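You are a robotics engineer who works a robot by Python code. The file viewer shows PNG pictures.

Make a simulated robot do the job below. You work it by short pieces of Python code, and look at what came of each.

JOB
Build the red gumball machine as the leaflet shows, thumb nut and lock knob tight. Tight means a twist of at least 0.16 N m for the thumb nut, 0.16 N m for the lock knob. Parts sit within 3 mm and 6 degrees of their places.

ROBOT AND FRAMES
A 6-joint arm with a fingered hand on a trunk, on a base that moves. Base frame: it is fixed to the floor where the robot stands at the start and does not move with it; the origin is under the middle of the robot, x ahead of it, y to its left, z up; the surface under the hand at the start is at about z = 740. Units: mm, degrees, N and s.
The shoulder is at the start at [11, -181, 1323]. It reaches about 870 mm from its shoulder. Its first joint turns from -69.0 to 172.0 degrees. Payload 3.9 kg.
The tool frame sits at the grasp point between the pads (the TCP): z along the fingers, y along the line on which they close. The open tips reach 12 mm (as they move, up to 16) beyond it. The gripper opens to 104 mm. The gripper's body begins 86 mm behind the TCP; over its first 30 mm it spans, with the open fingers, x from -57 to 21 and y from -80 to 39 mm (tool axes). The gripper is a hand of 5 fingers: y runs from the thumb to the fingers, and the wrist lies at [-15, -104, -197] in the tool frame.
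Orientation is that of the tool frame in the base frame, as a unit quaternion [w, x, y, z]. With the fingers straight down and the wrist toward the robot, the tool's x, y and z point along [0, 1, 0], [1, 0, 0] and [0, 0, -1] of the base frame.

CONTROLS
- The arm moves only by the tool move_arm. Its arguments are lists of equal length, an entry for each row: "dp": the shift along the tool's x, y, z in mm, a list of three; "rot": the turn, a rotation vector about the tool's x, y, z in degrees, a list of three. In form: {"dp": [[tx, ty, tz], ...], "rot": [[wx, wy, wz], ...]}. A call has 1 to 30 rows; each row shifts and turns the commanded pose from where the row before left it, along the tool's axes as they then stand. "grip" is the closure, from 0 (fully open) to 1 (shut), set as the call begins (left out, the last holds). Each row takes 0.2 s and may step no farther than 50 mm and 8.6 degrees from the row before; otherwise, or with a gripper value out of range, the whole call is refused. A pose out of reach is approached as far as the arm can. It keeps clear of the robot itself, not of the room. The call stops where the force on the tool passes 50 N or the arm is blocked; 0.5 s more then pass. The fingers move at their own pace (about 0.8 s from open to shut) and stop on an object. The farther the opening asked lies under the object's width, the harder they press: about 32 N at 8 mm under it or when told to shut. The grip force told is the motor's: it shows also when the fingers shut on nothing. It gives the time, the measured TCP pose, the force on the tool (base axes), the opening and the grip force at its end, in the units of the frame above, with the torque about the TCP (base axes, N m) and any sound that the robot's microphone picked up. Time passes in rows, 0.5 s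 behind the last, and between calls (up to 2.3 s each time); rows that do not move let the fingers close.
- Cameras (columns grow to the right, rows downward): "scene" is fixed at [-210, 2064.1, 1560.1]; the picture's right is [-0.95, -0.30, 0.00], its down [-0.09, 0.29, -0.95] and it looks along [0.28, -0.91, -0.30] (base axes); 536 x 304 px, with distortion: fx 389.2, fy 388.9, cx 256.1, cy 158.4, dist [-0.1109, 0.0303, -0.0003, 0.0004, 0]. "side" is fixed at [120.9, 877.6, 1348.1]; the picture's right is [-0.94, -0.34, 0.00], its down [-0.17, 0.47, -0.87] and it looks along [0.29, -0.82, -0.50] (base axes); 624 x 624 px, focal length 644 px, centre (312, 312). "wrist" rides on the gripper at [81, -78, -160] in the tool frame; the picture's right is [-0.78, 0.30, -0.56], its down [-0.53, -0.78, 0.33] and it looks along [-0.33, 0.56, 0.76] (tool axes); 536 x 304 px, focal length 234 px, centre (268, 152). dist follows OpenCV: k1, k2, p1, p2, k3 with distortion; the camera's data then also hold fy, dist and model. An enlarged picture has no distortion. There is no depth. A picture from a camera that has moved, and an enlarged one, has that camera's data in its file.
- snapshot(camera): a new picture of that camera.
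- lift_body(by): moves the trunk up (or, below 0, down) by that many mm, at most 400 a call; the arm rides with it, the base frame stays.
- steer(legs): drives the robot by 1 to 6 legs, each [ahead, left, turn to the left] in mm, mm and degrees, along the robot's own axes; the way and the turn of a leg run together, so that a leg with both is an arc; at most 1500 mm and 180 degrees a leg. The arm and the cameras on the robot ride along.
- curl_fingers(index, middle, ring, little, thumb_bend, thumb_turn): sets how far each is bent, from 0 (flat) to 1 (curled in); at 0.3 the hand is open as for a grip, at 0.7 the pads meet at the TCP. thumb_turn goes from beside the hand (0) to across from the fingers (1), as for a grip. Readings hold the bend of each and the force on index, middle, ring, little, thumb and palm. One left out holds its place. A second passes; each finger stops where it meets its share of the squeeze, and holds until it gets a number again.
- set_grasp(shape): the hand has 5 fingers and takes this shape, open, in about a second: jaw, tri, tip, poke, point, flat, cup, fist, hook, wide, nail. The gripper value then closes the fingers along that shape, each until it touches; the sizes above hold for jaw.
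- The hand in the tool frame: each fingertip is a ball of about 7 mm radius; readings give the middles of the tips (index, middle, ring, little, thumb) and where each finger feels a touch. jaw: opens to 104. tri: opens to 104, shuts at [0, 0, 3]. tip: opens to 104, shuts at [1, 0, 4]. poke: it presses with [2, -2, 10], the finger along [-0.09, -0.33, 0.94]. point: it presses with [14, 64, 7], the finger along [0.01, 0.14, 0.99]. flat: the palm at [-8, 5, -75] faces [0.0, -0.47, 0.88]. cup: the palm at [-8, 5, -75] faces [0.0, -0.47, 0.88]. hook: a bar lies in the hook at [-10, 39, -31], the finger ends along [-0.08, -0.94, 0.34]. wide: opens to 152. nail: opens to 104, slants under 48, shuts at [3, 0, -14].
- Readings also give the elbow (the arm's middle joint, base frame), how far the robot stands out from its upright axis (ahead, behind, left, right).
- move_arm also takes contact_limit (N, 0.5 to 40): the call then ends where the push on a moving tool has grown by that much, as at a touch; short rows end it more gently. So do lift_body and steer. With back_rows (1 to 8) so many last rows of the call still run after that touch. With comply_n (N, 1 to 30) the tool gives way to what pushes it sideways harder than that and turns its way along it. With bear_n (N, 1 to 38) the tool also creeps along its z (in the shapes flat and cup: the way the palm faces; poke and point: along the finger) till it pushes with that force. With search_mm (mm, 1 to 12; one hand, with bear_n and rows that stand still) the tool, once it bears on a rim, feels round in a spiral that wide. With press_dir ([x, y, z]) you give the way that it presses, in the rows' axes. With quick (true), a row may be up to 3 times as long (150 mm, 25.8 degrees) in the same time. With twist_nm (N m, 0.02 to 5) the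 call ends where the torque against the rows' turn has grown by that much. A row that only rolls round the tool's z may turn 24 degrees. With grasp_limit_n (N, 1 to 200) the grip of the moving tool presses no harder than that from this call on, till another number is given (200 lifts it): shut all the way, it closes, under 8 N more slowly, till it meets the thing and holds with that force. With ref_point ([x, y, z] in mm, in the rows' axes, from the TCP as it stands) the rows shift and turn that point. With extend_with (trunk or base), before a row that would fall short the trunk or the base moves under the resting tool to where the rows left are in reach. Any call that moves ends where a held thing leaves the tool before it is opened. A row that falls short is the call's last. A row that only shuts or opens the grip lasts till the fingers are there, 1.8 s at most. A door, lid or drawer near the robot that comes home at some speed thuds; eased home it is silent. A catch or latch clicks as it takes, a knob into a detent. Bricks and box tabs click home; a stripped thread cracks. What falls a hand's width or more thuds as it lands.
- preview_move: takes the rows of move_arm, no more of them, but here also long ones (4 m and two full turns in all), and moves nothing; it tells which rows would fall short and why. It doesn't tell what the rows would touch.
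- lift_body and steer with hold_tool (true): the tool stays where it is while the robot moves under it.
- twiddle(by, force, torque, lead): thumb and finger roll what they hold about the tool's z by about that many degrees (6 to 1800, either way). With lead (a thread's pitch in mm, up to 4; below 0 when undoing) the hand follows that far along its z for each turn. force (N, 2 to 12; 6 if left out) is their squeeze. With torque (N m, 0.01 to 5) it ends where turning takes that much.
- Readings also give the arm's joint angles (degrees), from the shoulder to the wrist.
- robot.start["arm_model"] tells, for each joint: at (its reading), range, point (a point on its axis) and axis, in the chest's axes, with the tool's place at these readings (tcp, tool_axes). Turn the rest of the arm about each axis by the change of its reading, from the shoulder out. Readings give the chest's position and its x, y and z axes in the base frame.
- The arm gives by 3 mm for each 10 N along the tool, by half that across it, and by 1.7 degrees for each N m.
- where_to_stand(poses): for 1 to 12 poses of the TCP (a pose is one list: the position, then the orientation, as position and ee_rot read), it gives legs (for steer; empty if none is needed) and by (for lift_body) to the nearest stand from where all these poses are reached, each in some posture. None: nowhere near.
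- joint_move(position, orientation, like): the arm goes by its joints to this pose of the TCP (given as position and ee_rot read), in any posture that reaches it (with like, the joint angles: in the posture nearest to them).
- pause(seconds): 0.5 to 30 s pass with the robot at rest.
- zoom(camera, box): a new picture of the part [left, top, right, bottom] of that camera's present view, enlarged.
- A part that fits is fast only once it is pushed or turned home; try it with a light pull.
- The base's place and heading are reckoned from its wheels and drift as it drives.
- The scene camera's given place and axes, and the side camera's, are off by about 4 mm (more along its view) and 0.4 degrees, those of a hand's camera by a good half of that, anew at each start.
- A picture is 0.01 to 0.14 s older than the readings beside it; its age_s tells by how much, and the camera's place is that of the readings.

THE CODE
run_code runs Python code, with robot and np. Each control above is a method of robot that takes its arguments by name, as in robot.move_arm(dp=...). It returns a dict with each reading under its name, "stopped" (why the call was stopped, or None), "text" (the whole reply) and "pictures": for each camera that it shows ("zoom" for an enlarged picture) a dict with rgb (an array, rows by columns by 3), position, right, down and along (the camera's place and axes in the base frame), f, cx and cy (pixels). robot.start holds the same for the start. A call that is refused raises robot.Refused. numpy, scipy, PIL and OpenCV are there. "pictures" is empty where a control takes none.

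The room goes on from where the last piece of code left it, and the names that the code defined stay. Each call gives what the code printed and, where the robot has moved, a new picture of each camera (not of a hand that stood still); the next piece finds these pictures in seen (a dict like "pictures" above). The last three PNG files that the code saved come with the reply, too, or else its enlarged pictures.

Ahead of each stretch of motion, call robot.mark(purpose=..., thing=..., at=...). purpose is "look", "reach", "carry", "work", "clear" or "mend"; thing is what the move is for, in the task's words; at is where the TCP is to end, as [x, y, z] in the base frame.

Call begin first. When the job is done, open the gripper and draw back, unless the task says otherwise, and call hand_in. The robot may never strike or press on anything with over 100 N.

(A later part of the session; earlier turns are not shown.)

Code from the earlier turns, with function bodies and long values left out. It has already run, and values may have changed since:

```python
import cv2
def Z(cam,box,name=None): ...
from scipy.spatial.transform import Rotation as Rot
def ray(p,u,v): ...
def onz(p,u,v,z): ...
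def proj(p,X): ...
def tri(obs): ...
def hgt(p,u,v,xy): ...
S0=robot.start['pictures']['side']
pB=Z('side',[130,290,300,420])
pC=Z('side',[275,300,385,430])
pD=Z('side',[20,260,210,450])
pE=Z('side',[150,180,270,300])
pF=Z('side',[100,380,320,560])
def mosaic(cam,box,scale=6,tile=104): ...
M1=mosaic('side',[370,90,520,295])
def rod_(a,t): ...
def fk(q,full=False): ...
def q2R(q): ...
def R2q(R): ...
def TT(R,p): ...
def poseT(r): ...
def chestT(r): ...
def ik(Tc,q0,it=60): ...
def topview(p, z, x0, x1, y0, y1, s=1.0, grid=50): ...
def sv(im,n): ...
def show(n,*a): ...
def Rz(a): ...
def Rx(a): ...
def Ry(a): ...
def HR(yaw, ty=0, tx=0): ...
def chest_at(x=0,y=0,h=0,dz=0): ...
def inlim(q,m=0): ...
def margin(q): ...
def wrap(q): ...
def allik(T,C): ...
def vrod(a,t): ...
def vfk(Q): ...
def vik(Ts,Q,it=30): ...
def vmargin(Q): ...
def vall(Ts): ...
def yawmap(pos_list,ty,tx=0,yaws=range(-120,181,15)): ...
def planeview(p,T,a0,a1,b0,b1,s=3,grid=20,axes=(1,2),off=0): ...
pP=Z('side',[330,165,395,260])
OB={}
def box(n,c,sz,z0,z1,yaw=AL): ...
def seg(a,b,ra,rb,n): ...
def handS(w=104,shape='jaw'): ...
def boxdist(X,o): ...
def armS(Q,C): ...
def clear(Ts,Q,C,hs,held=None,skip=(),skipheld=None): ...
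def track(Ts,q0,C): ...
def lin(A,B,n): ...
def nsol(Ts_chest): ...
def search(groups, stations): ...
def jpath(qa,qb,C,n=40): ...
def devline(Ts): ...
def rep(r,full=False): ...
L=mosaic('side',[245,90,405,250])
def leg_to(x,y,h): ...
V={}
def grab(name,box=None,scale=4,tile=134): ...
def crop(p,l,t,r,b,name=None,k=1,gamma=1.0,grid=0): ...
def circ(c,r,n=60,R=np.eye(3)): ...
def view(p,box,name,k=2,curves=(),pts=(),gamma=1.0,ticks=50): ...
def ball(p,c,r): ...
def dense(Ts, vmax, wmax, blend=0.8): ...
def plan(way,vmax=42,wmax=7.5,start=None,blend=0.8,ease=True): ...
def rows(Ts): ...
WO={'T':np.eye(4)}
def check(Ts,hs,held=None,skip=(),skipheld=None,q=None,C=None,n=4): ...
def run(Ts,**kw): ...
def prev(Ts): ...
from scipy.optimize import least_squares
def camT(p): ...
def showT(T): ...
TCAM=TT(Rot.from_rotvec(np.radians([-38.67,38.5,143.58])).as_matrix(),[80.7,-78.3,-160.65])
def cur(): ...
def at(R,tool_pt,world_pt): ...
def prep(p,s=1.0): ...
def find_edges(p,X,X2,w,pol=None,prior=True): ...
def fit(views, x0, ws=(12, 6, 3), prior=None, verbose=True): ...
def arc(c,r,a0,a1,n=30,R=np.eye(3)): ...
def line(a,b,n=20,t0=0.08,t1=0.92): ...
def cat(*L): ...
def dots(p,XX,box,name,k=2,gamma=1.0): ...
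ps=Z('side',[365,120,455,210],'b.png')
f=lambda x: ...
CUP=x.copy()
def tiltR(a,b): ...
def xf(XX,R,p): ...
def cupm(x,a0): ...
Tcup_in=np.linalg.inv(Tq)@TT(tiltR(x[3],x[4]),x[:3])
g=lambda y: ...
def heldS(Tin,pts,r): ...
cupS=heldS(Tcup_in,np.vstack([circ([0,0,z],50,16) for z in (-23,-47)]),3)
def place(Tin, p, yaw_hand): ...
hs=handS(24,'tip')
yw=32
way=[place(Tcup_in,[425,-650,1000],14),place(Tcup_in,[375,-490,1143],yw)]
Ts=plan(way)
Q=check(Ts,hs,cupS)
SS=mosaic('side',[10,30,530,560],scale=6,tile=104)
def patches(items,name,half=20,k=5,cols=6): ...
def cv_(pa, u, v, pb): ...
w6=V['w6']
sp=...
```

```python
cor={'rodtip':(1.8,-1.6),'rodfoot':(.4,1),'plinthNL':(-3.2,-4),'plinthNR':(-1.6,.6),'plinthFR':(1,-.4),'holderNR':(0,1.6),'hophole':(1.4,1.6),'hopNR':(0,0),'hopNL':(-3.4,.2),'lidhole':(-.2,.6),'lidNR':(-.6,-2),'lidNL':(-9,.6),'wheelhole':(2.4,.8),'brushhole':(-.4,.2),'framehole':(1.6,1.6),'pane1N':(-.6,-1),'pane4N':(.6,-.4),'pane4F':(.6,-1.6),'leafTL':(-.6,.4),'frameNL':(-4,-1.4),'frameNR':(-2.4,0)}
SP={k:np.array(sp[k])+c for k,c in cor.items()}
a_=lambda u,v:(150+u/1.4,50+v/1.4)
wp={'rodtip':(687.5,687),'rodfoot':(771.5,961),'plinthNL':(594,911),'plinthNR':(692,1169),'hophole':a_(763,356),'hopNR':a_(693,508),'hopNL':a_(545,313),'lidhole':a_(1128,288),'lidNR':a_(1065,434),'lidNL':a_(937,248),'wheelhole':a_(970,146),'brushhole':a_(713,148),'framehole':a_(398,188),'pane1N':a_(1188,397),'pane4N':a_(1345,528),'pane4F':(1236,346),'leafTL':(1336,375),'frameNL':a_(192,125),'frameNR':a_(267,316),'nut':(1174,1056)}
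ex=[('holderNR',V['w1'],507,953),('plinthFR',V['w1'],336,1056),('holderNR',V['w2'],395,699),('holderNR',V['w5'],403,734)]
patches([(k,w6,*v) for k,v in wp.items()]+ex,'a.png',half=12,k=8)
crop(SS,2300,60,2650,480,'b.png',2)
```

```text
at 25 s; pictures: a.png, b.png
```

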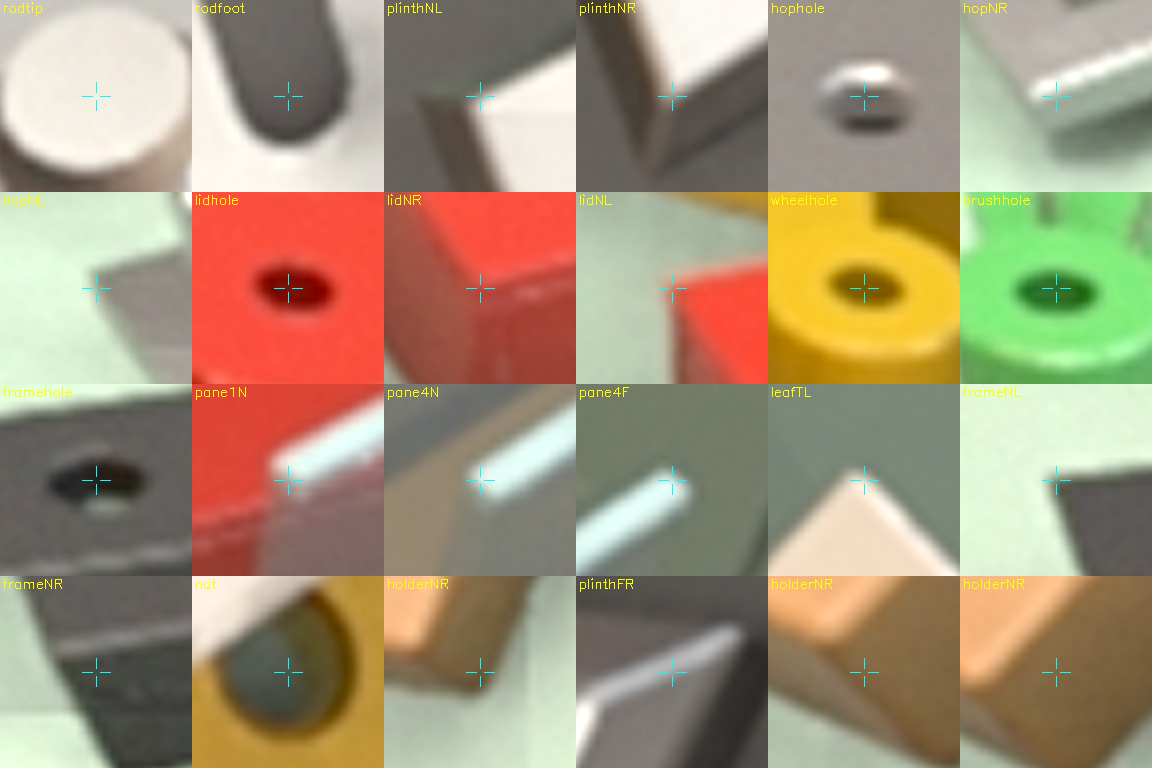

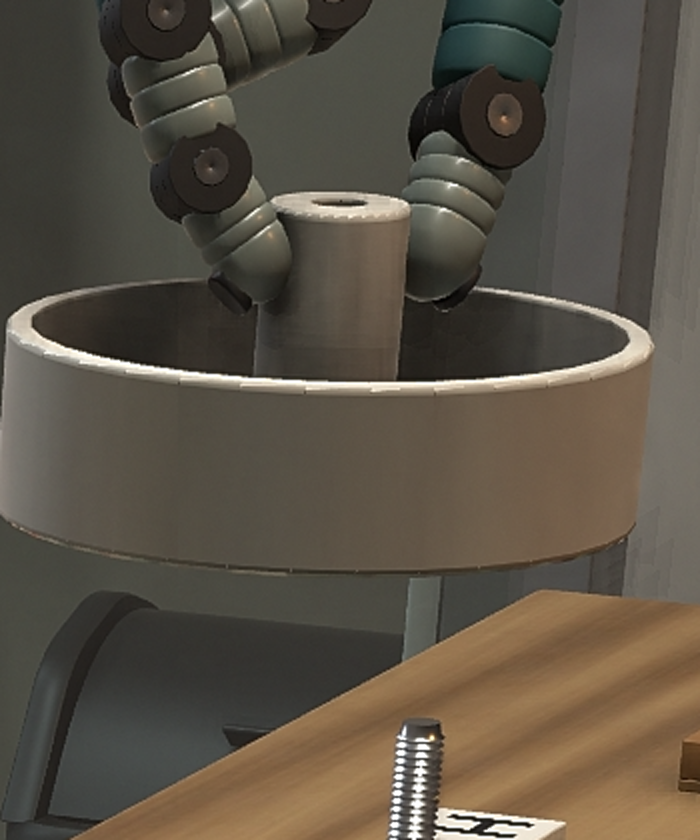

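```python
wc={'rodtip':(.1,-1),'rodfoot':(.6,.2),'plinthNL':(-1.9,.2),'plinthNR':(-.5,.1),'hophole':(.2,.5),'hopNR':(-3.5,0),'hopNL':(-1,-2),'lidhole':(.7,0),'lidNR':(0,0),'lidNL':(-.5,-.4),'wheelhole':(.2,-.1),'brushhole':(0,.4),'framehole':(.1,.1),'pane1N':(-.9,-.7),'pane4N':(.1,1.1),'pane4F':(1,0),'leafTL':(-1,-1.2),'frameNL':(-.7,-.4),'frameNR':(-5,-2.7),'nut':(0,-.9)}
OBS=[(k,'w6',np.array(wp[k])+c,0.8) for k,c in wc.items()]
OBS+=[(k,'side',v,1.5) for k,v in SP.items()]
OBS+=[('holderNR','w1',(499,950.3),1.5),('holderNR','w2',(390.8,694.8),1.5),('holderNR','w5',(393,735.2),1.5),('plinthFR','w1',(326,1060),1.5),
 ('nut','w1',(673,832),.8),('nut','w2',(664.5,615.5),.8),('nut','w3',(602,497),1),('nut','w5',(624.5,663.5),.8),
 ('cup0','w1',(981,938),.7),('cup0','w2',(1031.5,858.5),.7),('cup0','side',cv_(M1,212,605,SS),1.2),
 ('cup5','w5',(1054.3,778.7),.5),('cup5','side',cv_(ps,342,165,SS),1.2),('cup6','w6',(1054.3,777.8),.5),('cup6','side',(2469.5,161),1.0)]
# leaflet features between the wrist views
sift=cv2.SIFT_create(1500);FE={}
for n in ('w1','w2','w3','w5'):
    g=cv2.cvtColor(V[n]['rgb'],cv2.COLOR_RGB2GRAY);m=np.zeros_like(g);m[:720,:1050]=255;FE[n]=sift.detectAndCompute(g,m)
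tr={}
for n in ('w1','w3','w5'):
    for a,b in cv2.BFMatcher().knnMatch(FE['w2'][1],FE[n][1],k=2):
        if a.distance<0.65*b.distance: tr.setdefault(a.queryIdx,{'w2':np.array(FE['w2'][0][a.queryIdx].pt)+0.25})[n]=np.array(FE[n][0][a.trainIdx].pt)+0.25
cnt=0
for i,d in tr.items():
    if len(d)>=3 and 'w1' in d:
        X,e=tri([(V[n],*u) for n,u in d.items()])
        if np.abs(e).max()<5 and 730<X[2]<1020 and cnt<60:
            cnt+=1;OBS+=[('f%d'%i,n,u,0.7) for n,u in d.items()]
print(cnt)
def dT(x): return TT(Rot.from_rotvec(np.radians(x[3:6])).as_matrix(),x[:3])
def setcam(p,T):
    q={k:v for k,v in p.items()};q.update(position=T[:3,3].copy(),right=T[:3,0].copy(),down=T[:3,1].copy(),along=T[:3,2].copy());return q
names=sorted({o[0] for o in OBS});vn=['w1','w2','w3','w5','w6'];cams0={n:V[n] for n in vn};cams0['side']=SS
P0=np.array([tri([(cams0[o[1]],*o[2]) for o in OBS if o[0]==n])[0] for n in names]);ix={n:i for i,n in enumerate(names)}
tipsT=np.array([[6.3,57.9,2.4],[-10.6,58.8,4.2],[-28.5,58.9,-0.4]]);tipuv=proj(V['w1'],tipsT@V['w1']['T'][:3,:3].T+V['w1']['T'][:3,3])+[[0,-.3],[-.3,0],[-1.5,-.5]]
def unpack(x):
    D=dT(x[:6]);c={n:setcam(V[n],camT(V[n])@dT(x[12+6*i:18+6*i])@D) for i,n in enumerate(vn)}
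    c['side']=setcam(SS,camT(SS)@dT(x[6:12]));return c,x[42:].reshape(-1,3)
CT={n:camT(cams0[n]) for n in cams0}
oi={n:[o for o in OBS if o[1]==n] for n in cams0}
def res(x):
    c,P=unpack(x);o=[]
    for n,L_ in oi.items(): o.append(((proj(c[n],P[[ix[a[0]] for a in L_]])-np.array([a[2] for a in L_]))/np.array([a[3] for a in L_])[:,None]).ravel())
    o+=[x[:6]/[2,2,3,.25,.25,.25],x[6:12]/[8,8,8,.8,.8,.8],x[12:42]/np.tile([.45,.45,.45,.1,.1,.1],5)]
    g=lambda n:P[ix[n]]
    o.append((g('rodtip')-g('rodfoot'))[:2]/0.3)
    o.append(np.array([g('plinthNL')[2]-g('plinthNR')[2],g('plinthFR')[2]-g('plinthNR')[2],g('rodfoot')[2]-g('plinthNR')[2],g('hopNL')[2]-g('hopNR')[2],g('lidNL')[2]-g('lidNR')[2],g('frameNL')[2]-g('frameNR')[2],g('pane1N')[2]-g('pane4N')[2]])/0.4)
    Tc=TCAM@dT(x[:6]);o.append((proj(setcam(V['w1'],Tc),tipsT)-tipuv).ravel()/2.5)
    for n,w in (('cup5','w5'),('cup6','w6')): o.append([(np.linalg.norm(g(n)-c[w]['position'])-np.linalg.norm(Tcup_in[:3,3]-TCAM[:3,3]))/0.8])
    return np.concatenate(o)
s=least_squares(res,np.r_[np.zeros(42),P0.ravel()],loss='soft_l1');c,P=unpack(s.x)
sd=np.sqrt(np.diag(np.linalg.inv(s.jac.T@s.jac)))
print('mount',s.x[:6].round(2).tolist(),sd[:6].round(2).tolist());print('side',s.x[6:12].round(2).tolist(),sd[6:12].round(2).tolist());print(s.x[12:42].reshape(5,6).round(2).tolist());print('rms',np.sqrt(np.mean(s.fun**2)))
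for n in names:
    if not n[1].isdigit(): print(n,P[ix[n]],sd[42:].reshape(-1,3)[ix[n]],[np.round(proj(c[o[1]],P[ix[n]])-o[2],1).tolist() for o in OBS if o[0]==n])
BA=s.x.copy();PTS={n:P[ix[n]] for n in names if not n[1].isdigit()}
```

```text
60
mount [0.22, -0.18, -0.67, 0.21, 0.08, 0.08] [0.62, 0.6, 2.07, 0.12, 0.13, 0.15]
side [9.63, 1.88, 1.04, 0.05, -0.32, -0.2] [4.63, 4.09, 3.68, 0.12, 0.14, 0.12]
[[-0.57, 0.33, 0.42, -0.06, -0.06, -0.0], [-0.18, -0.03, -0.01, -0.0, 0.0, -0.02], [0.3, 0.31, -0.03, -0.04, -0.01, 0.07], [0.57, -0.58, -0.51, 0.08, 0.06, -0.0], [-0.0, -0.11, 0.06, 0.06, 0.04, -0.01]]
rms 0.3394643129646497
brushhole [627.8 279.4 763.1] [3.2 2.7 2.7] [[-0.1, 0.1], [-0.1, -0.1]]
cup0 [ 429.7 -704.7  790.9] [1.3 0.6 2.1] [[0.4, 0.1], [-0.2, 0.0], [-0.6, -0.2]]
cup5 [ 420.3 -729.5  906.6] [1.3 0.6 1.9] [[0.0, -0.0], [0.5, 0.3]]
cup6 [ 373.4 -488.7 1147.2] [1.3 0.7 1.8] [[0.0, -0.0], [0.1, -0.1]]
frameNL [373.5 425.2 756.5] [3.4 3.1 2.7] [[0.1, 0.1], [0.1, 0.1]]
frameNR [347.1 246.3 756.4] [2.9 2.7 2.7] [[-0.3, 0.1], [-0.3, -0.3]]
framehole [449.3 322.5 756.9] [3.2 2.8 2.7] [[-0.0, 0.0], [-0.0, -0.0]]
holderNR [ 435.3 -518.5  752.8] [1.4 0.8 2.1] [[-0.5, -0.1], [0.4, -0.6], [-0.1, 0.2], [-0.5, 0.6]]
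hopNL [474.3 187.7 754.6] [2.8 2.4 2.5] [[0.2, -0.1], [0.2, 0.2]]
hopNR [469.6   8.7 754.6] [2.4 1.9 2.5] [[0.2, -0.3], [0.5, 0.1]]
hophole [561.3  96.4 755.2] [2.7 2.1 2.5] [[-0.0, 0.0], [-0.0, -0.0]]
leafTL [ 702.  -373.2 1005.9] [1.9 1.2 1.9] [[-0.1, 0.2], [-0.4, -0.5]]
lidNL [697.9 125.  768.5] [2.9 2.3 2.5] [[-0.2, 0.1], [-0.2, -0.2]]
lidNR [671.  -54.3 768.5] [2.4 1.8 2.4] [[0.1, -0.0], [0.1, 0.2]]
lidhole [773.8  22.1 783.2] [2.7 2.1 2.5] [[0.0, -0.0], [0.0, 0.0]]
nut [ 483.4 -575.5  754. ] [1.6 0.7 2.6] [[0.2, -0.3], [0.7, -0.4], [-0.9, -0.1], [-0.2, 0.0], [0.4, 0.6]]
pane1N [ 659.8 -161.4  886.1] [2.2 1.6 2.1] [[0.2, -0.4], [0.5, 0.2]]
pane4F [ 807.5 -256.5  886.3] [2.2 1.6 2.1] [[-0.1, 0.1], [-0.2, -0.2]]
pane4N [ 669.4 -269.   886.2] [2.  1.3 2.1] [[0.1, -0.1], [0.2, 0.4]]
plinthFR [ 396.2 -475.4  763.8] [1.5 1.  2.2] [[1.3, 0.8], [0.0, -1.1]]
plinthNL [ 275.8 -315.6  763.8] [1.6 1.1 2.2] [[0.1, 0.0], [0.1, 0.5]]
plinthNR [ 255.8 -456.5  763.7] [1.4 1.  2.2] [[-0.2, 0.1], [-0.6, -0.3]]
rodfoot [ 336.  -396.4  763.5] [1.4 0.9 2.2] [[0.1, 0.0], [-0.0, -1.0]]
rodtip [ 336.  -396.4 1083.7] [1.4 0.9 1.8] [[-0.2, -0.0], [-0.4, 0.1]]
wheelhole [773.5 201.  774.9] [3.1 2.5 2.6] [[0.0, -0.0], [0.0, 0.0]]
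at 25 s; pictures: none, as the robot has not moved
```

```python
DW=dT(BA[:6]);SIDE=camT(SS)@dT(BA[6:12]);TCAMc=TCAM@DW
def fixw(p): return setcam(p,WO['T']@camT(p)@DW)
def fixs(p): return setcam(p,SIDE)
def side(box,scale=6): return fixs(mosaic('side',box,scale=scale,tile=104))
def wrist(name,box=None,scale=4,tile=134):
    # picture in the world frame; its place is taken from the mean pose
    q=mosaic('wrist',box or [0,0,536,304],scale=scale,tile=tile);T=WO['T']@cur()
    q=setcam(q,T@TCAMc);q['T']=T;V[name]=q;return q
ROD=PTS['rodtip'].copy()
w6c=c['w6'];sc_=c['side']
def cups(y):
    return xf(cat(arc([0,0,-20],CUP[4],-170,-135,14),arc([0,0,-20],CUP[4],-40,5,14),arc([0,0,-20],CUP[4],30,160,30),arc([0,0,-50],53.4,30,170,30),arc([0,0,0],4.55,0,360,20),
        line([-53.4*np.cos(.18),-53.4*np.sin(.18),-21],[-53.4*np.cos(.18),-53.4*np.sin(.18),-49]),line([53.4*np.cos(.18),53.4*np.sin(.18),-21],[53.4*np.cos(.18),53.4*np.sin(.18),-49])),tiltR(y[3],y[4]),y[:3])
x=fit([(w6c,lambda x:cupm(x,32))],np.r_[PTS['cup6'],0,0],ws=(5,3,2))
y=fit([(sc_,cups),(w6c,lambda x:cupm(x,32))],x,ws=(5,3,2))
dots(sc_,cups(y)[0],[2280,120,2660,380],'a.png',3)
Tq=camT(w6c)@np.linalg.inv(TCAMc);showT(Tq);showT(cur())
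Tcup_in=np.linalg.inv(Tq)@TT(tiltR(y[3],y[4]),y[:3]);showT(Tcup_in)
```

```text
fit [373.46, -488.8, 1147.2, 0.02, -0.13] sd [0.05, 0.04, 0.13, 0.07, 0.11] n 160 med 0.26 inl 0.94
fit [373.46, -488.74, 1147.11, -0.06, -0.23] sd [0.03, 0.03, 0.04, 0.05, 0.06] n 307 med 0.47 inl 0.91
[374.58, -488.28, 1140.6] [-76.49, -138.39, -17.67]
[374.66, -488.41, 1141.64] [-76.4, -138.37, -17.69]
[2.89, -1.09, -5.86] [76.43, 138.18, 17.57]
at 25 s; pictures: a.png
```

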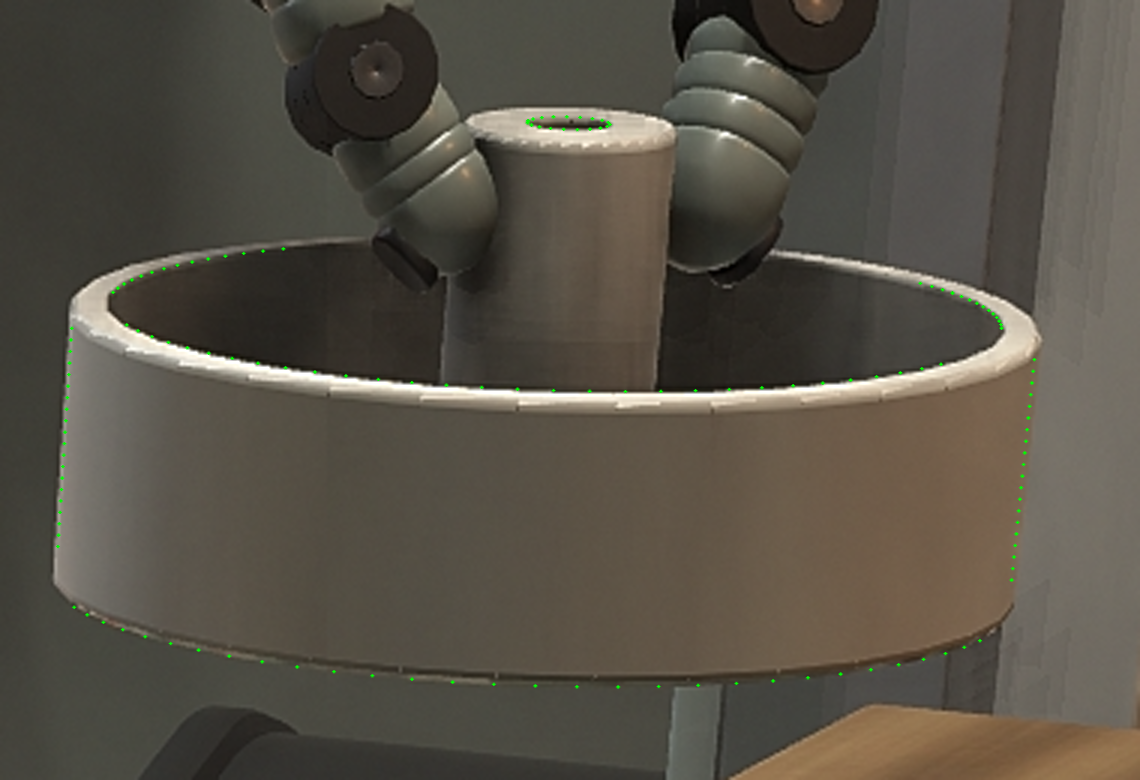

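```python
box('rod',ROD,(8,8),740,ROD[2]);box('base',ROD,(180,180),740,763.7)
Ts=plan([place(Tcup_in,ROD+[0,0,55],32)],vmax=30);check(Ts,hs,cupS)
r=run(Ts)
q=wrist('w7',[100,100,380,304]);sc_=side([390,45,470,125])
x0=(q['T']@Tcup_in)[:3,3];print(x0-ROD)
x=fit([(q,lambda x:cupm(x,32))],np.r_[x0,0,0],ws=(5,3,2));print(x[:3]-ROD)
y=fit([(sc_,cups)],x,ws=(5,3,2),prior=[2,.5,2,1,1]);print(y[:3]-ROD)
dots(sc_,np.vstack([cups(y)[0],circ(ROD,3.1,12)]),[0,0,480,480],'a.png',2)
```

```text
rows 5 ikerr 0.0 margin 15 maxstep 7 min|q6| 81 qend [  23.   25.  124.   51. -100.   26.] [(10.3, 'p:rod', 3), (41.0, 'h:rod', 5), (188.6, 'a:body', 5), (197.7, 'a:rod', 5)]
t26.7 stop: None pos [337.0, -394.7, 1132.1] F [0.1, 1.4, 0.3] M [0.0, -0.01, 0.02] w 17.5 ff 14.5 q [23.5, 23.6, 0.0, 123.7, 50.7, -100.4, 25.7] base [-166.4, -374.2, 20.5]
  err [ 0.3  0.4 -0.3] [-0.04, 0.34, -0.1]
[ 0.4  0.4 54.7]
fit [336.37, -396.07, 1138.52, -0.06, 0.5] sd [0.06, 0.04, 0.14, 0.07, 0.1] n 159 med 0.30 inl 0.97
[ 0.3  0.3 54.8]
fit [334.06, -387.66, 1139.56, -0.01, 0.3] sd [0.19, 1.01, 0.18, 0.07, 0.06] n 152 med 0.29 inl 0.93
[-2.   8.7 55.9]
at 27 s; pictures: scene, wrist, side, a.png
```

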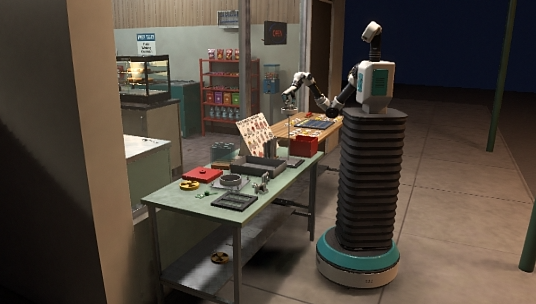

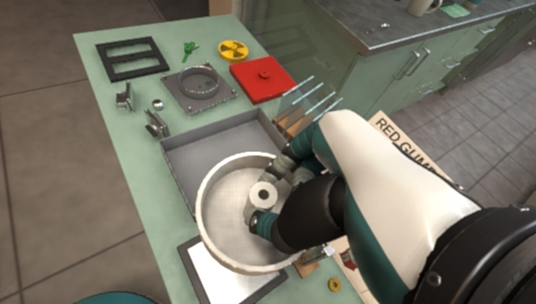

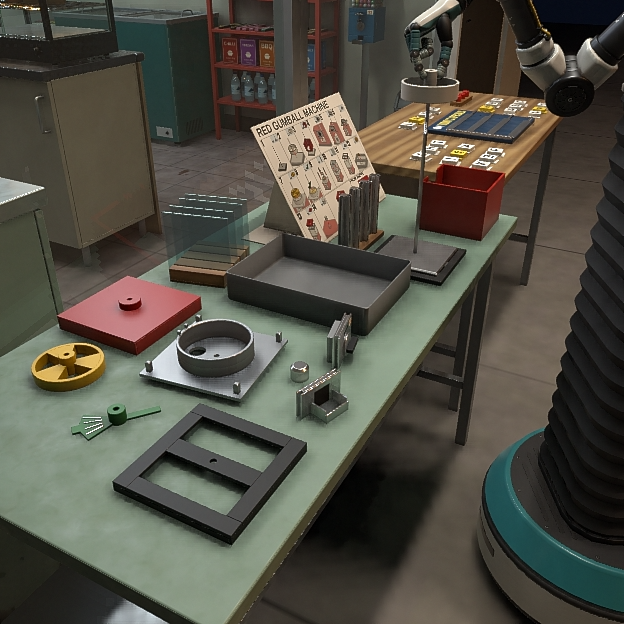

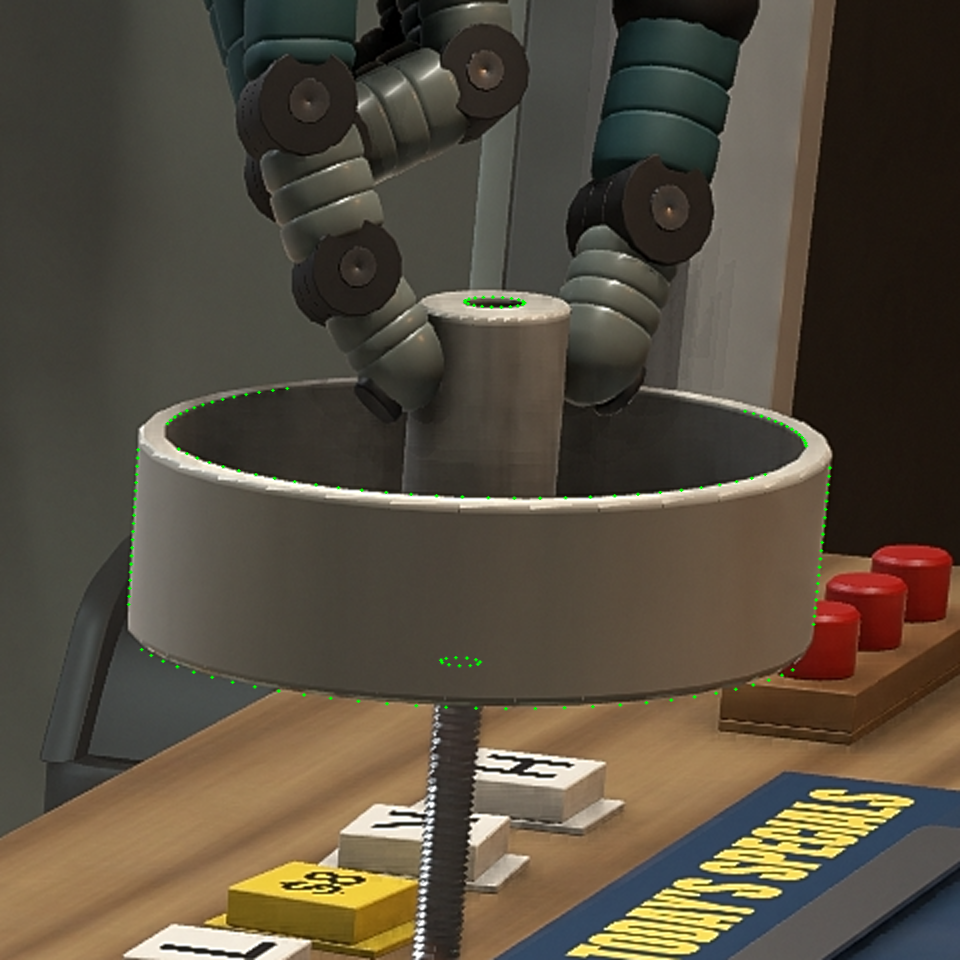

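```python
robot.mark(purpose='carry',thing='white cash cup',at=[337,-395,808])
Ts=plan([place(Tcup_in,ROD+[0.2,0,48],32),place(Tcup_in,ROD+[0.2,0,28],32)],vmax=4.5,blend=0)
r=run(Ts,contact_limit=3.5);print(r['finger forces'],r['fingertips'][0],r['fingertips'][4])
q=wrist('w8',[150,130,340,304]);x=fit([(q,lambda x:cupm(x,32))],np.r_[(q['T']@Tcup_in)[:3,3],0,0],ws=(5,3,2));print(x[:3]-ROD)
showT(np.linalg.inv(q['T'])@TT(tiltR(x[3],x[4]),x[:3]));showT(Tcup_in)
```

```text
t28.6 stop: None pos [337.5, -396.4, 1104.5] F [0.9, 0.0, 1.2] M [-0.01, 0.02, 0.0] w 17.5 ff 13.9 q [19.7, 22.7, 0.0, 122.6, 48.6, -96.4, 22.4] base [-166.4, -374.2, 20.5]
  err [ 0.3  0.1 -1.5] [0.19, -0.05, -0.1]
[13.0, 0.1, 0.0, 0.1, 13.0, 0.0] [-0.4, 15.0, 3.8] [-0.4, -16.6, 3.2]
fit [336.55, -396.45, 1110.37, 0.16, 0.19] sd [0.06, 0.04, 0.14, 0.08, 0.11] n 160 med 0.32 inl 0.97
[ 0.5 -0.  26.7]
[2.91, -1.14, -6.06] [76.5, 138.32, 17.79]
[2.89, -1.09, -5.86] [76.43, 138.18, 17.57]
at 29 s; pictures: scene, wrist, side, 336_zoom.png, 337_zoom.png, 338_zoom.png
```

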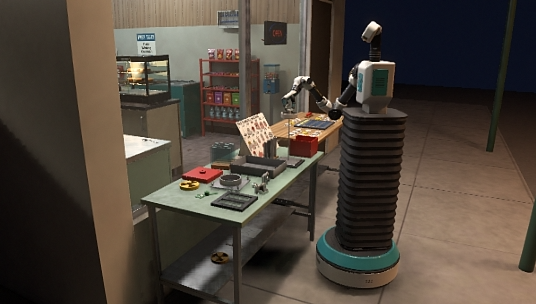

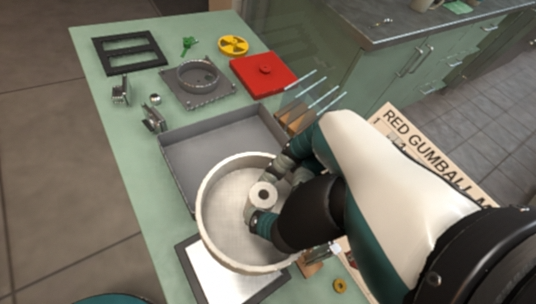

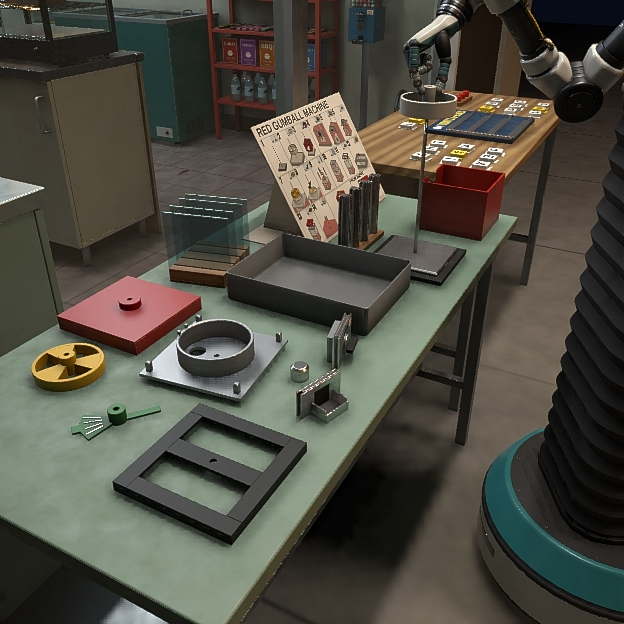

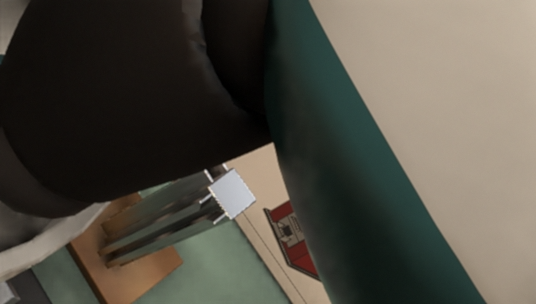

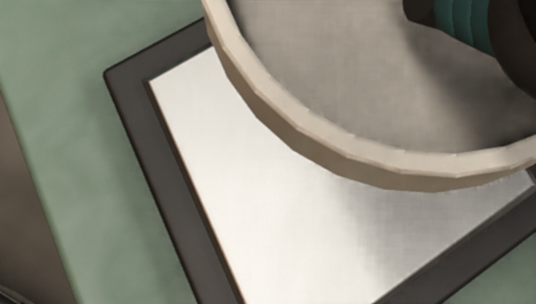

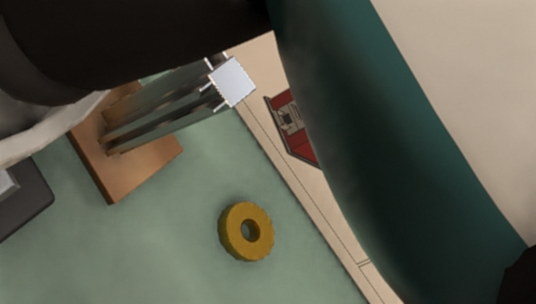

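```python
Ts=plan([place(Tcup_in,[ROD[0],ROD[1],1010],32)],vmax=16)
r=run(Ts,comply_n=2);print(r['text'])
q=wrist('w8',[100,100,380,304]);x=fit([(q,lambda x:cupm(x,32))],np.r_[(q['T']@Tcup_in)[:3,3],0,0],ws=(5,3,2));print(x[:3]-ROD)
showT(np.linalg.inv(q['T'])@TT(tiltR(x[3],x[4]),x[:3]));crop(q,0,0,1120,816,'a.png')
```

```text
t30.7 stop: None pos [338.9, -396.4, 1003.9] F [-0.1, 1.3, -0.3] M [-0.02, 0.01, -0.02] w 17.5 ff 14.6 q [10.5, 18.4, 0.0, 114.7, 43.1, -84.3, 11.1] base [-166.4, -374.2, 20.5]
  err [ 0.9 -0.1  0.1] [0.11, -0.05, 0.01]
time_s: 30.7
position: [338.9, -396.4, 1003.9]
ee_rot: [-0.183, 0.473, 0.855, 0.11]
force: [-0.1, 1.3, -0.3]
moment: [-0.02, 0.01, -0.02]
width: 17.5
finger_force: 14.6
shape: tip
bend: [0.64, 1.0, 1.0, 1.0, 0.63, 1.0]
finger forces: [13.3, 0.0, 0.1, 0.0, 12.9, 0.0]
fingertips: [[-0.4, 15.0, 3.8], [-8.6, -3.3, -58.8], [-23.9, -5.1, -66.4], [-36.9, -4.6, -71.1], [-0.4, -16.6, 3.2]]
touch: [[-0.1, 10.9, 3.6], -, -, -, [0.8, -11.9, 3.4]]
joint angles: [10.5, 18.4, 0.0, 114.7, 43.1, -84.3, 11.1]
elbow: [17.7, -610.1, 1046.8]
joints allow a turn about the tool's z of: [80.0, -90.0]
trunk travel left (down, up): [-453.0, 4.0]
robot x, y, heading: [-166.4, -374.2, 20.5]
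stands out: [521.0, 317.0, 284.0, 359.0]
chest position: [-197.6, -387.6, 1352.9]
chest axes: [[0.9383, 0.3458, -0.0005], [-0.3458, 0.9383, 0.0012], [0.0009, -0.001, 1.0]]
fit [336.89, -396.51, 1010.03, 0.21, 0.2] sd [0.06, 0.05, 0.16, 0.09, 0.11] n 158 med 0.41 inl 0.92
[  0.8  -0.1 -73.7]
[2.86, -1.1, -5.84] [76.43, 138.47, 17.62]
at 31 s; pictures: scene, wrist, side, a.png
```

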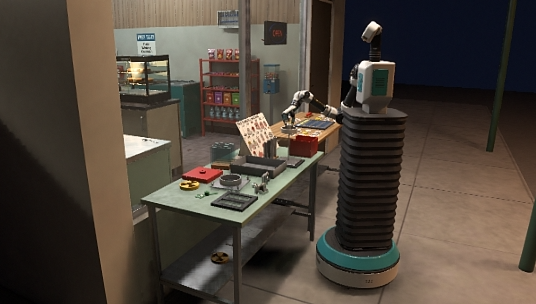

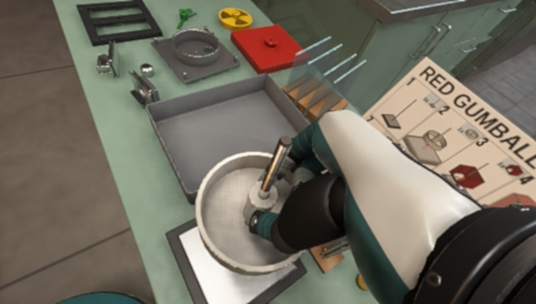

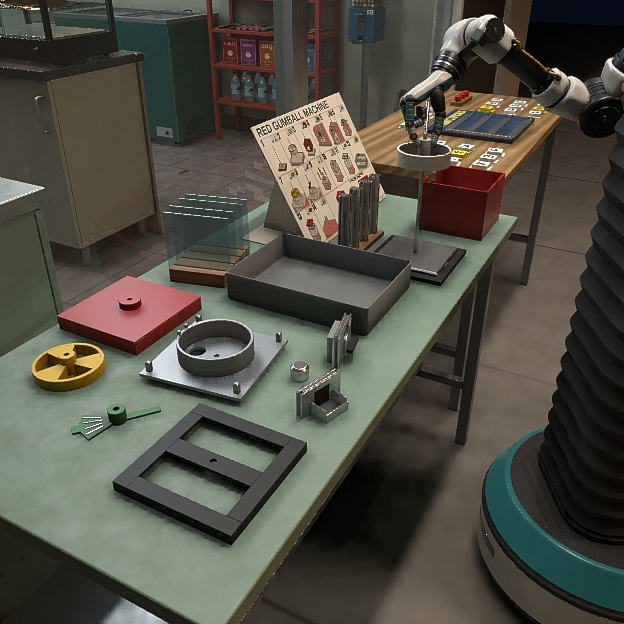

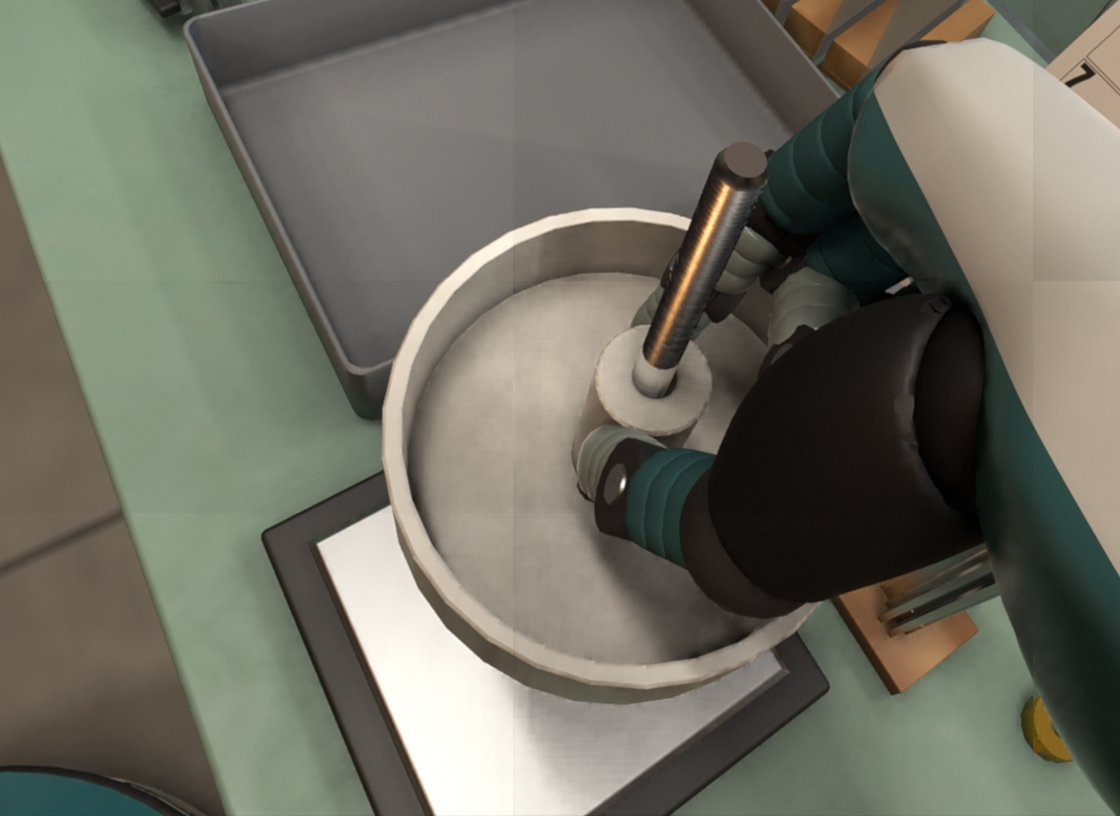

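```python
Ts=plan([place(Tcup_in,[ROD[0]-0.5,ROD[1],820],32)],vmax=20);check(Ts,hs,cupS,skipheld=('rod','base'))
r=run(Ts,comply_n=2)
Ts=plan([TT(cur()[:3,:3],cur()[:3,3]+[0,0,-12])],vmax=3)
r=run(Ts,contact_limit=3)
q=wrist('w9');x=fit([(q,lambda x:cupm(x,32))],np.r_[(q['T']@Tcup_in)[:3,3],0,0],ws=(5,3,2));print(x[:3]-ROD)
crop(q,200,200,1400,1216,'a.png')
```

```text
rows 11 ikerr 0.0 margin 30 maxstep 4 min|q6| 61 qend [  7.  11.  85.  43. -61. -12.] [(4.5, 'h:rod', 0), (29.1, 'p:table', 11), (40.7, 'h:base', 11), (44.7, 'h:post2', 9)]
t33.4 stop: None pos [336.6, -395.7, 816.1] F [2.3, 1.6, 1.0] M [0.03, -0.07, 0.0] w 17.5 ff 14.1 q [6.7, 11.2, 0.0, 86.1, 42.6, -60.6, -12.2] base [-166.4, -374.2, 20.5]
  err [-0.3  0.3  1.6] [-0.08, -0.23, 0.04]
t35.1 stop: stopped in row 6: the force on the tool changed by as much as was asked; the commanded pose now lies on the row's line, as far along as the tool got pos [336.5, -396.5, 808.0] F [2.2, 2.5, 1.4] M [0.05, -0.02, 0.01] w 17.5 ff 13.6 q [7.0, 11.0, 0.0, 84.4, 42.9, -59.7, -13.2] base [-166.4, -374.2, 20.5]
time_s: 35.1
position: [336.5, -396.5, 808.0]
ee_rot: [-0.181, 0.473, 0.856, 0.108]
force: [2.2, 2.5, 1.4]
moment: [0.05, -0.02, 0.01]
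width: 17.5
finger_force: 13.6
shape: tip
bend: [0.63, 1.0, 1.0, 1.0, 0.63, 1.0]
finger forces: [15.0, 0.0, 0.0, 0.0, 12.4, 0.0]
fingertips: [[-0.4, 15.0, 3.8], [-8.6, -3.3, -58.8], [-23.9, -5.1, -66.4], [-36.9, -4.6, -71.1], [0.1, -15.7, 2.7]]
touch: [[0.6, 11.7, 3.8], -, -, -, [1.0, -11.4, 3.1]]
joint angles: [7.0, 11.0, 0.0, 84.4, 42.9, -59.7, -13.2]
elbow: [-12.7, -577.1, 1036.0]
joints allow a turn about the tool's z of: [150.0, -60.0]
trunk travel left (down, up): [-454.0, 3.0]
robot x, y, heading: [-166.4, -374.2, 20.5]
stands out: [520.0, 317.0, 284.0, 363.0]
chest position: [-197.6, -387.4, 1352.9]
chest axes: [[0.9383, 0.3458, -0.0005], [-0.3458, 0.9383, 0.0011], [0.0009, -0.0009, 1.0]]
stopped in row 6: the force on the tool changed by as much as was asked; the commanded pose now lies on the row's line, as far along as the tool got
  err [ 0.1 -1.   4.8] [-0.08, 0.03, -0.03]
fit [335.85, -396.83, 815.03, 0.1, -0.09] sd [0.08, 0.07, 0.21, 0.09, 0.13] n 155 med 0.50 inl 0.90
[  -0.2   -0.4 -268.7]
at 35 s; pictures: scene, wrist, side, a.png
```

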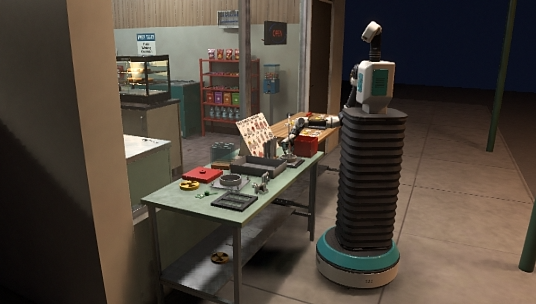

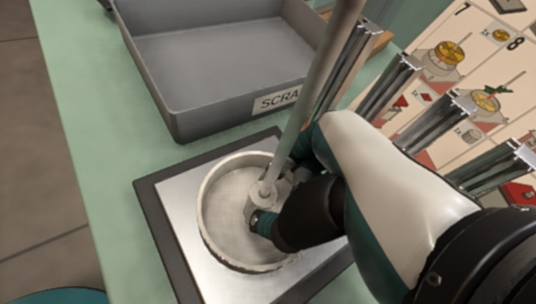

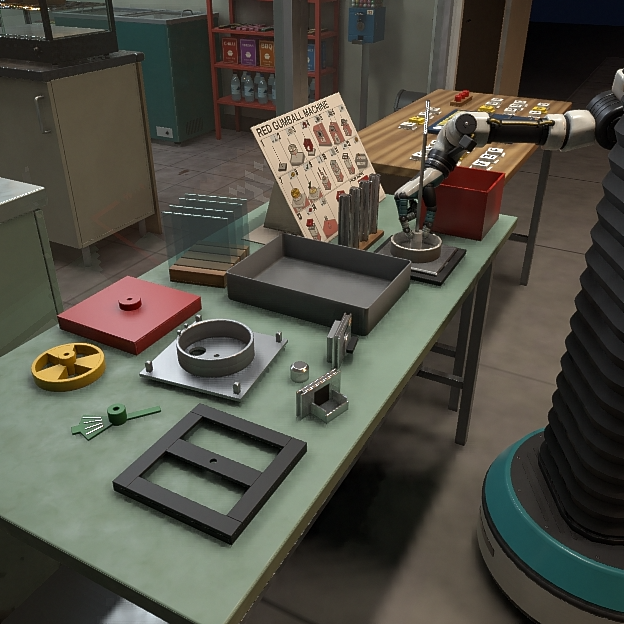

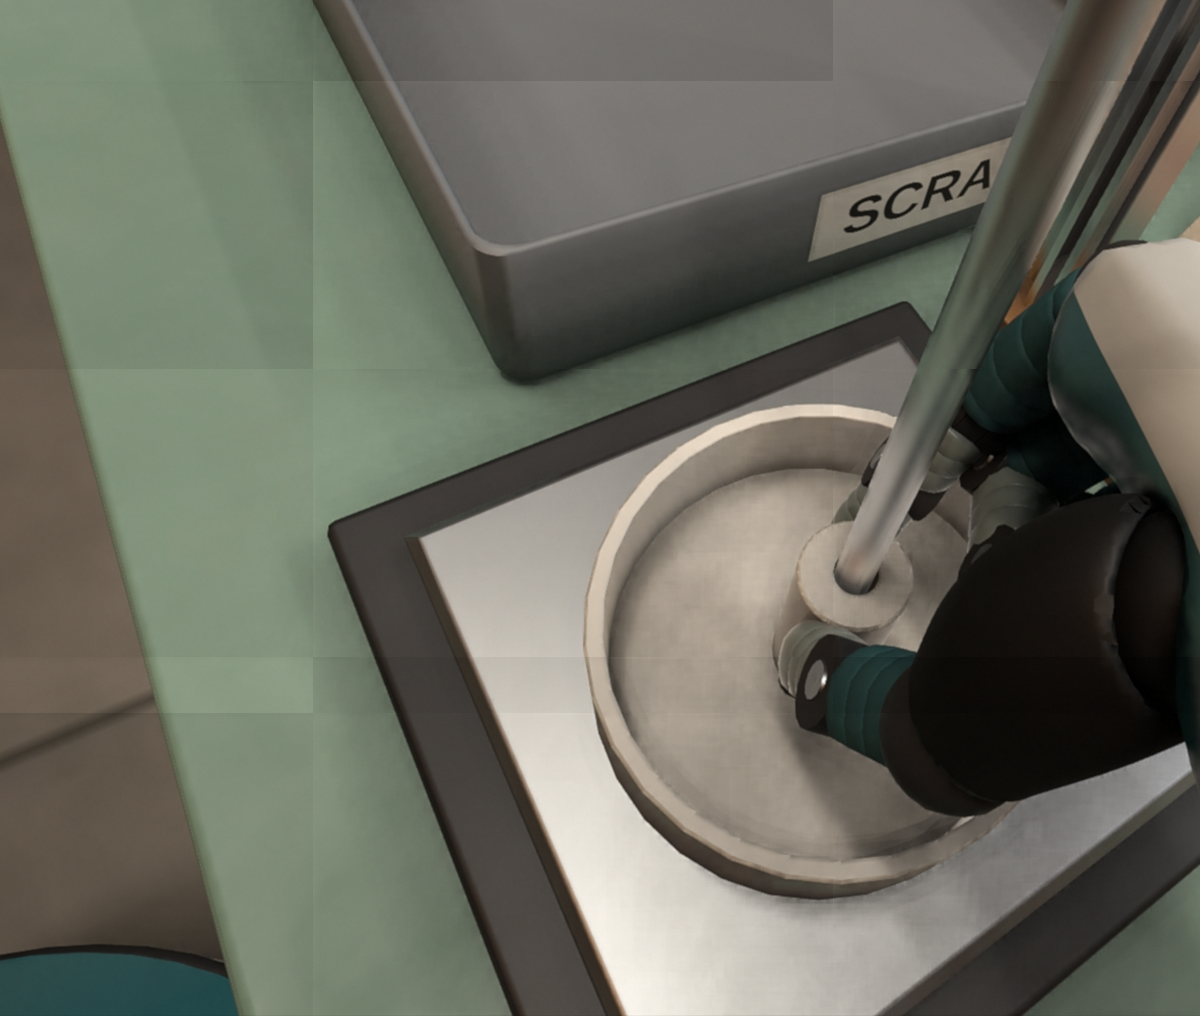

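```python
def sq(h,z,sides,n=25):
    # sides: dict side-> (t0,t1) along the side, in mm from its middle. 'F': -x, 'B': +x, 'L': +y, 'R': -y
    Ls=[]
    for s_,(a,b) in sides:
        A,B={'F':([-h,a,z],[-h,b,z]),'B':([h,a,z],[h,b,z]),'L':([a,h,z],[b,h,z]),'R':([a,-h,z],[b,-h,z])}[s_]
        Ls.append(line(A,B,n,0,1))
    return cat(*Ls)
def basem(x,sp_,sb):
    return xf(cat(sq(x[4],0,sp_),sq(x[5],x[6],sb)),Rz(x[3]),x[:3])
vw=[(V['w9'],lambda x:basem(x,[('F',(-65,65)),('L',(-65,-10)),('L',(30,65)),('R',(-40,25))],[('F',(-40,85)),('L',(-85,85))])),
    (w6c,lambda x:basem(x,[('F',(-65,65)),('L',(-65,5)),('R',(-65,40))],[('F',(-80,85)),('L',(-85,20)),('R',(-70,40))])),
    (c['w1'],lambda x:basem(x,[('B',(-65,40)),('R',(5,65))],[('B',(-85,60))])),
    (c['side'],lambda x:basem(x,[('F',(-65,65)),('L',(-65,-20)),('R',(-65,65))],[]))]
xb=fit(vw,[ROD[0],ROD[1],763.7,-8.2,71.3,90,-10],ws=(5,3,2))
dots(V['w9'],vw[0][1](xb)[0],[450,450,1450,1216],'a.png',1.3)
```

```text
Traceback (most recent call last):
  File "code50", line 14, in <lambda>
    (c['side'],lambda x:basem(x,[('F',(-65,65)),('L',(-65,-20)),('R',(-65,65))],[]))]
                        ~~~~~^^^^^^^^^^^^^^^^^^^^^^^^^^^^^^^^^^^^^^^^^^^^^^^^^^^^^^
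  File "code50", line 10, in basem
    return xf(cat(sq(x[4],0,sp_),sq(x[5],x[6],sb)),Rz(x[3]),x[:3])
                                 ~~^^^^^^^^^^^^^^
  File "code50", line 8, in sq
    return cat(*Ls)
  File "code36", line 36, in cat
    def cat(*L): return np.vstack([l[0] for l in L]),np.vstack([l[1] for l in L])
                        ~~~~~~~~~^^^^^^^^^^^^^^^^^^^
ValueError: need at least one array to concatenate
at 35 s; pictures: none, as the robot has not moved
```

```python
def cat(*L):
    L=[l for l in L if len(l[0])]
    return (np.vstack([l[0] for l in L]),np.vstack([l[1] for l in L])) if L else (np.zeros((0,3)),np.zeros((0,3)))
xb=fit(vw,[ROD[0],ROD[1],763.7,-8.2,71.3,90,-10],ws=(5,3,2))
dots(V['w9'],vw[0][1](xb)[0],[450,450,1450,1216],'a.png',1.3)
dots(c['side'],np.vstack([vw[3][1](xb)[0],basem(xb,[],[('F',(-90,90)),('L',(-90,0)),('R',(-90,90))])[0]]),[2200,1200,2800,1560],'b.png',2)
```

```text
fit [336.35, -396.02, 763.84, -7.96, 71.19, 89.0, -8.24] sd [0.03, 0.03, 0.04, 0.03, 0.03, 0.05, 0.15] n 385 med 0.36 inl 0.82
at 35 s; pictures: a.png, b.png
```

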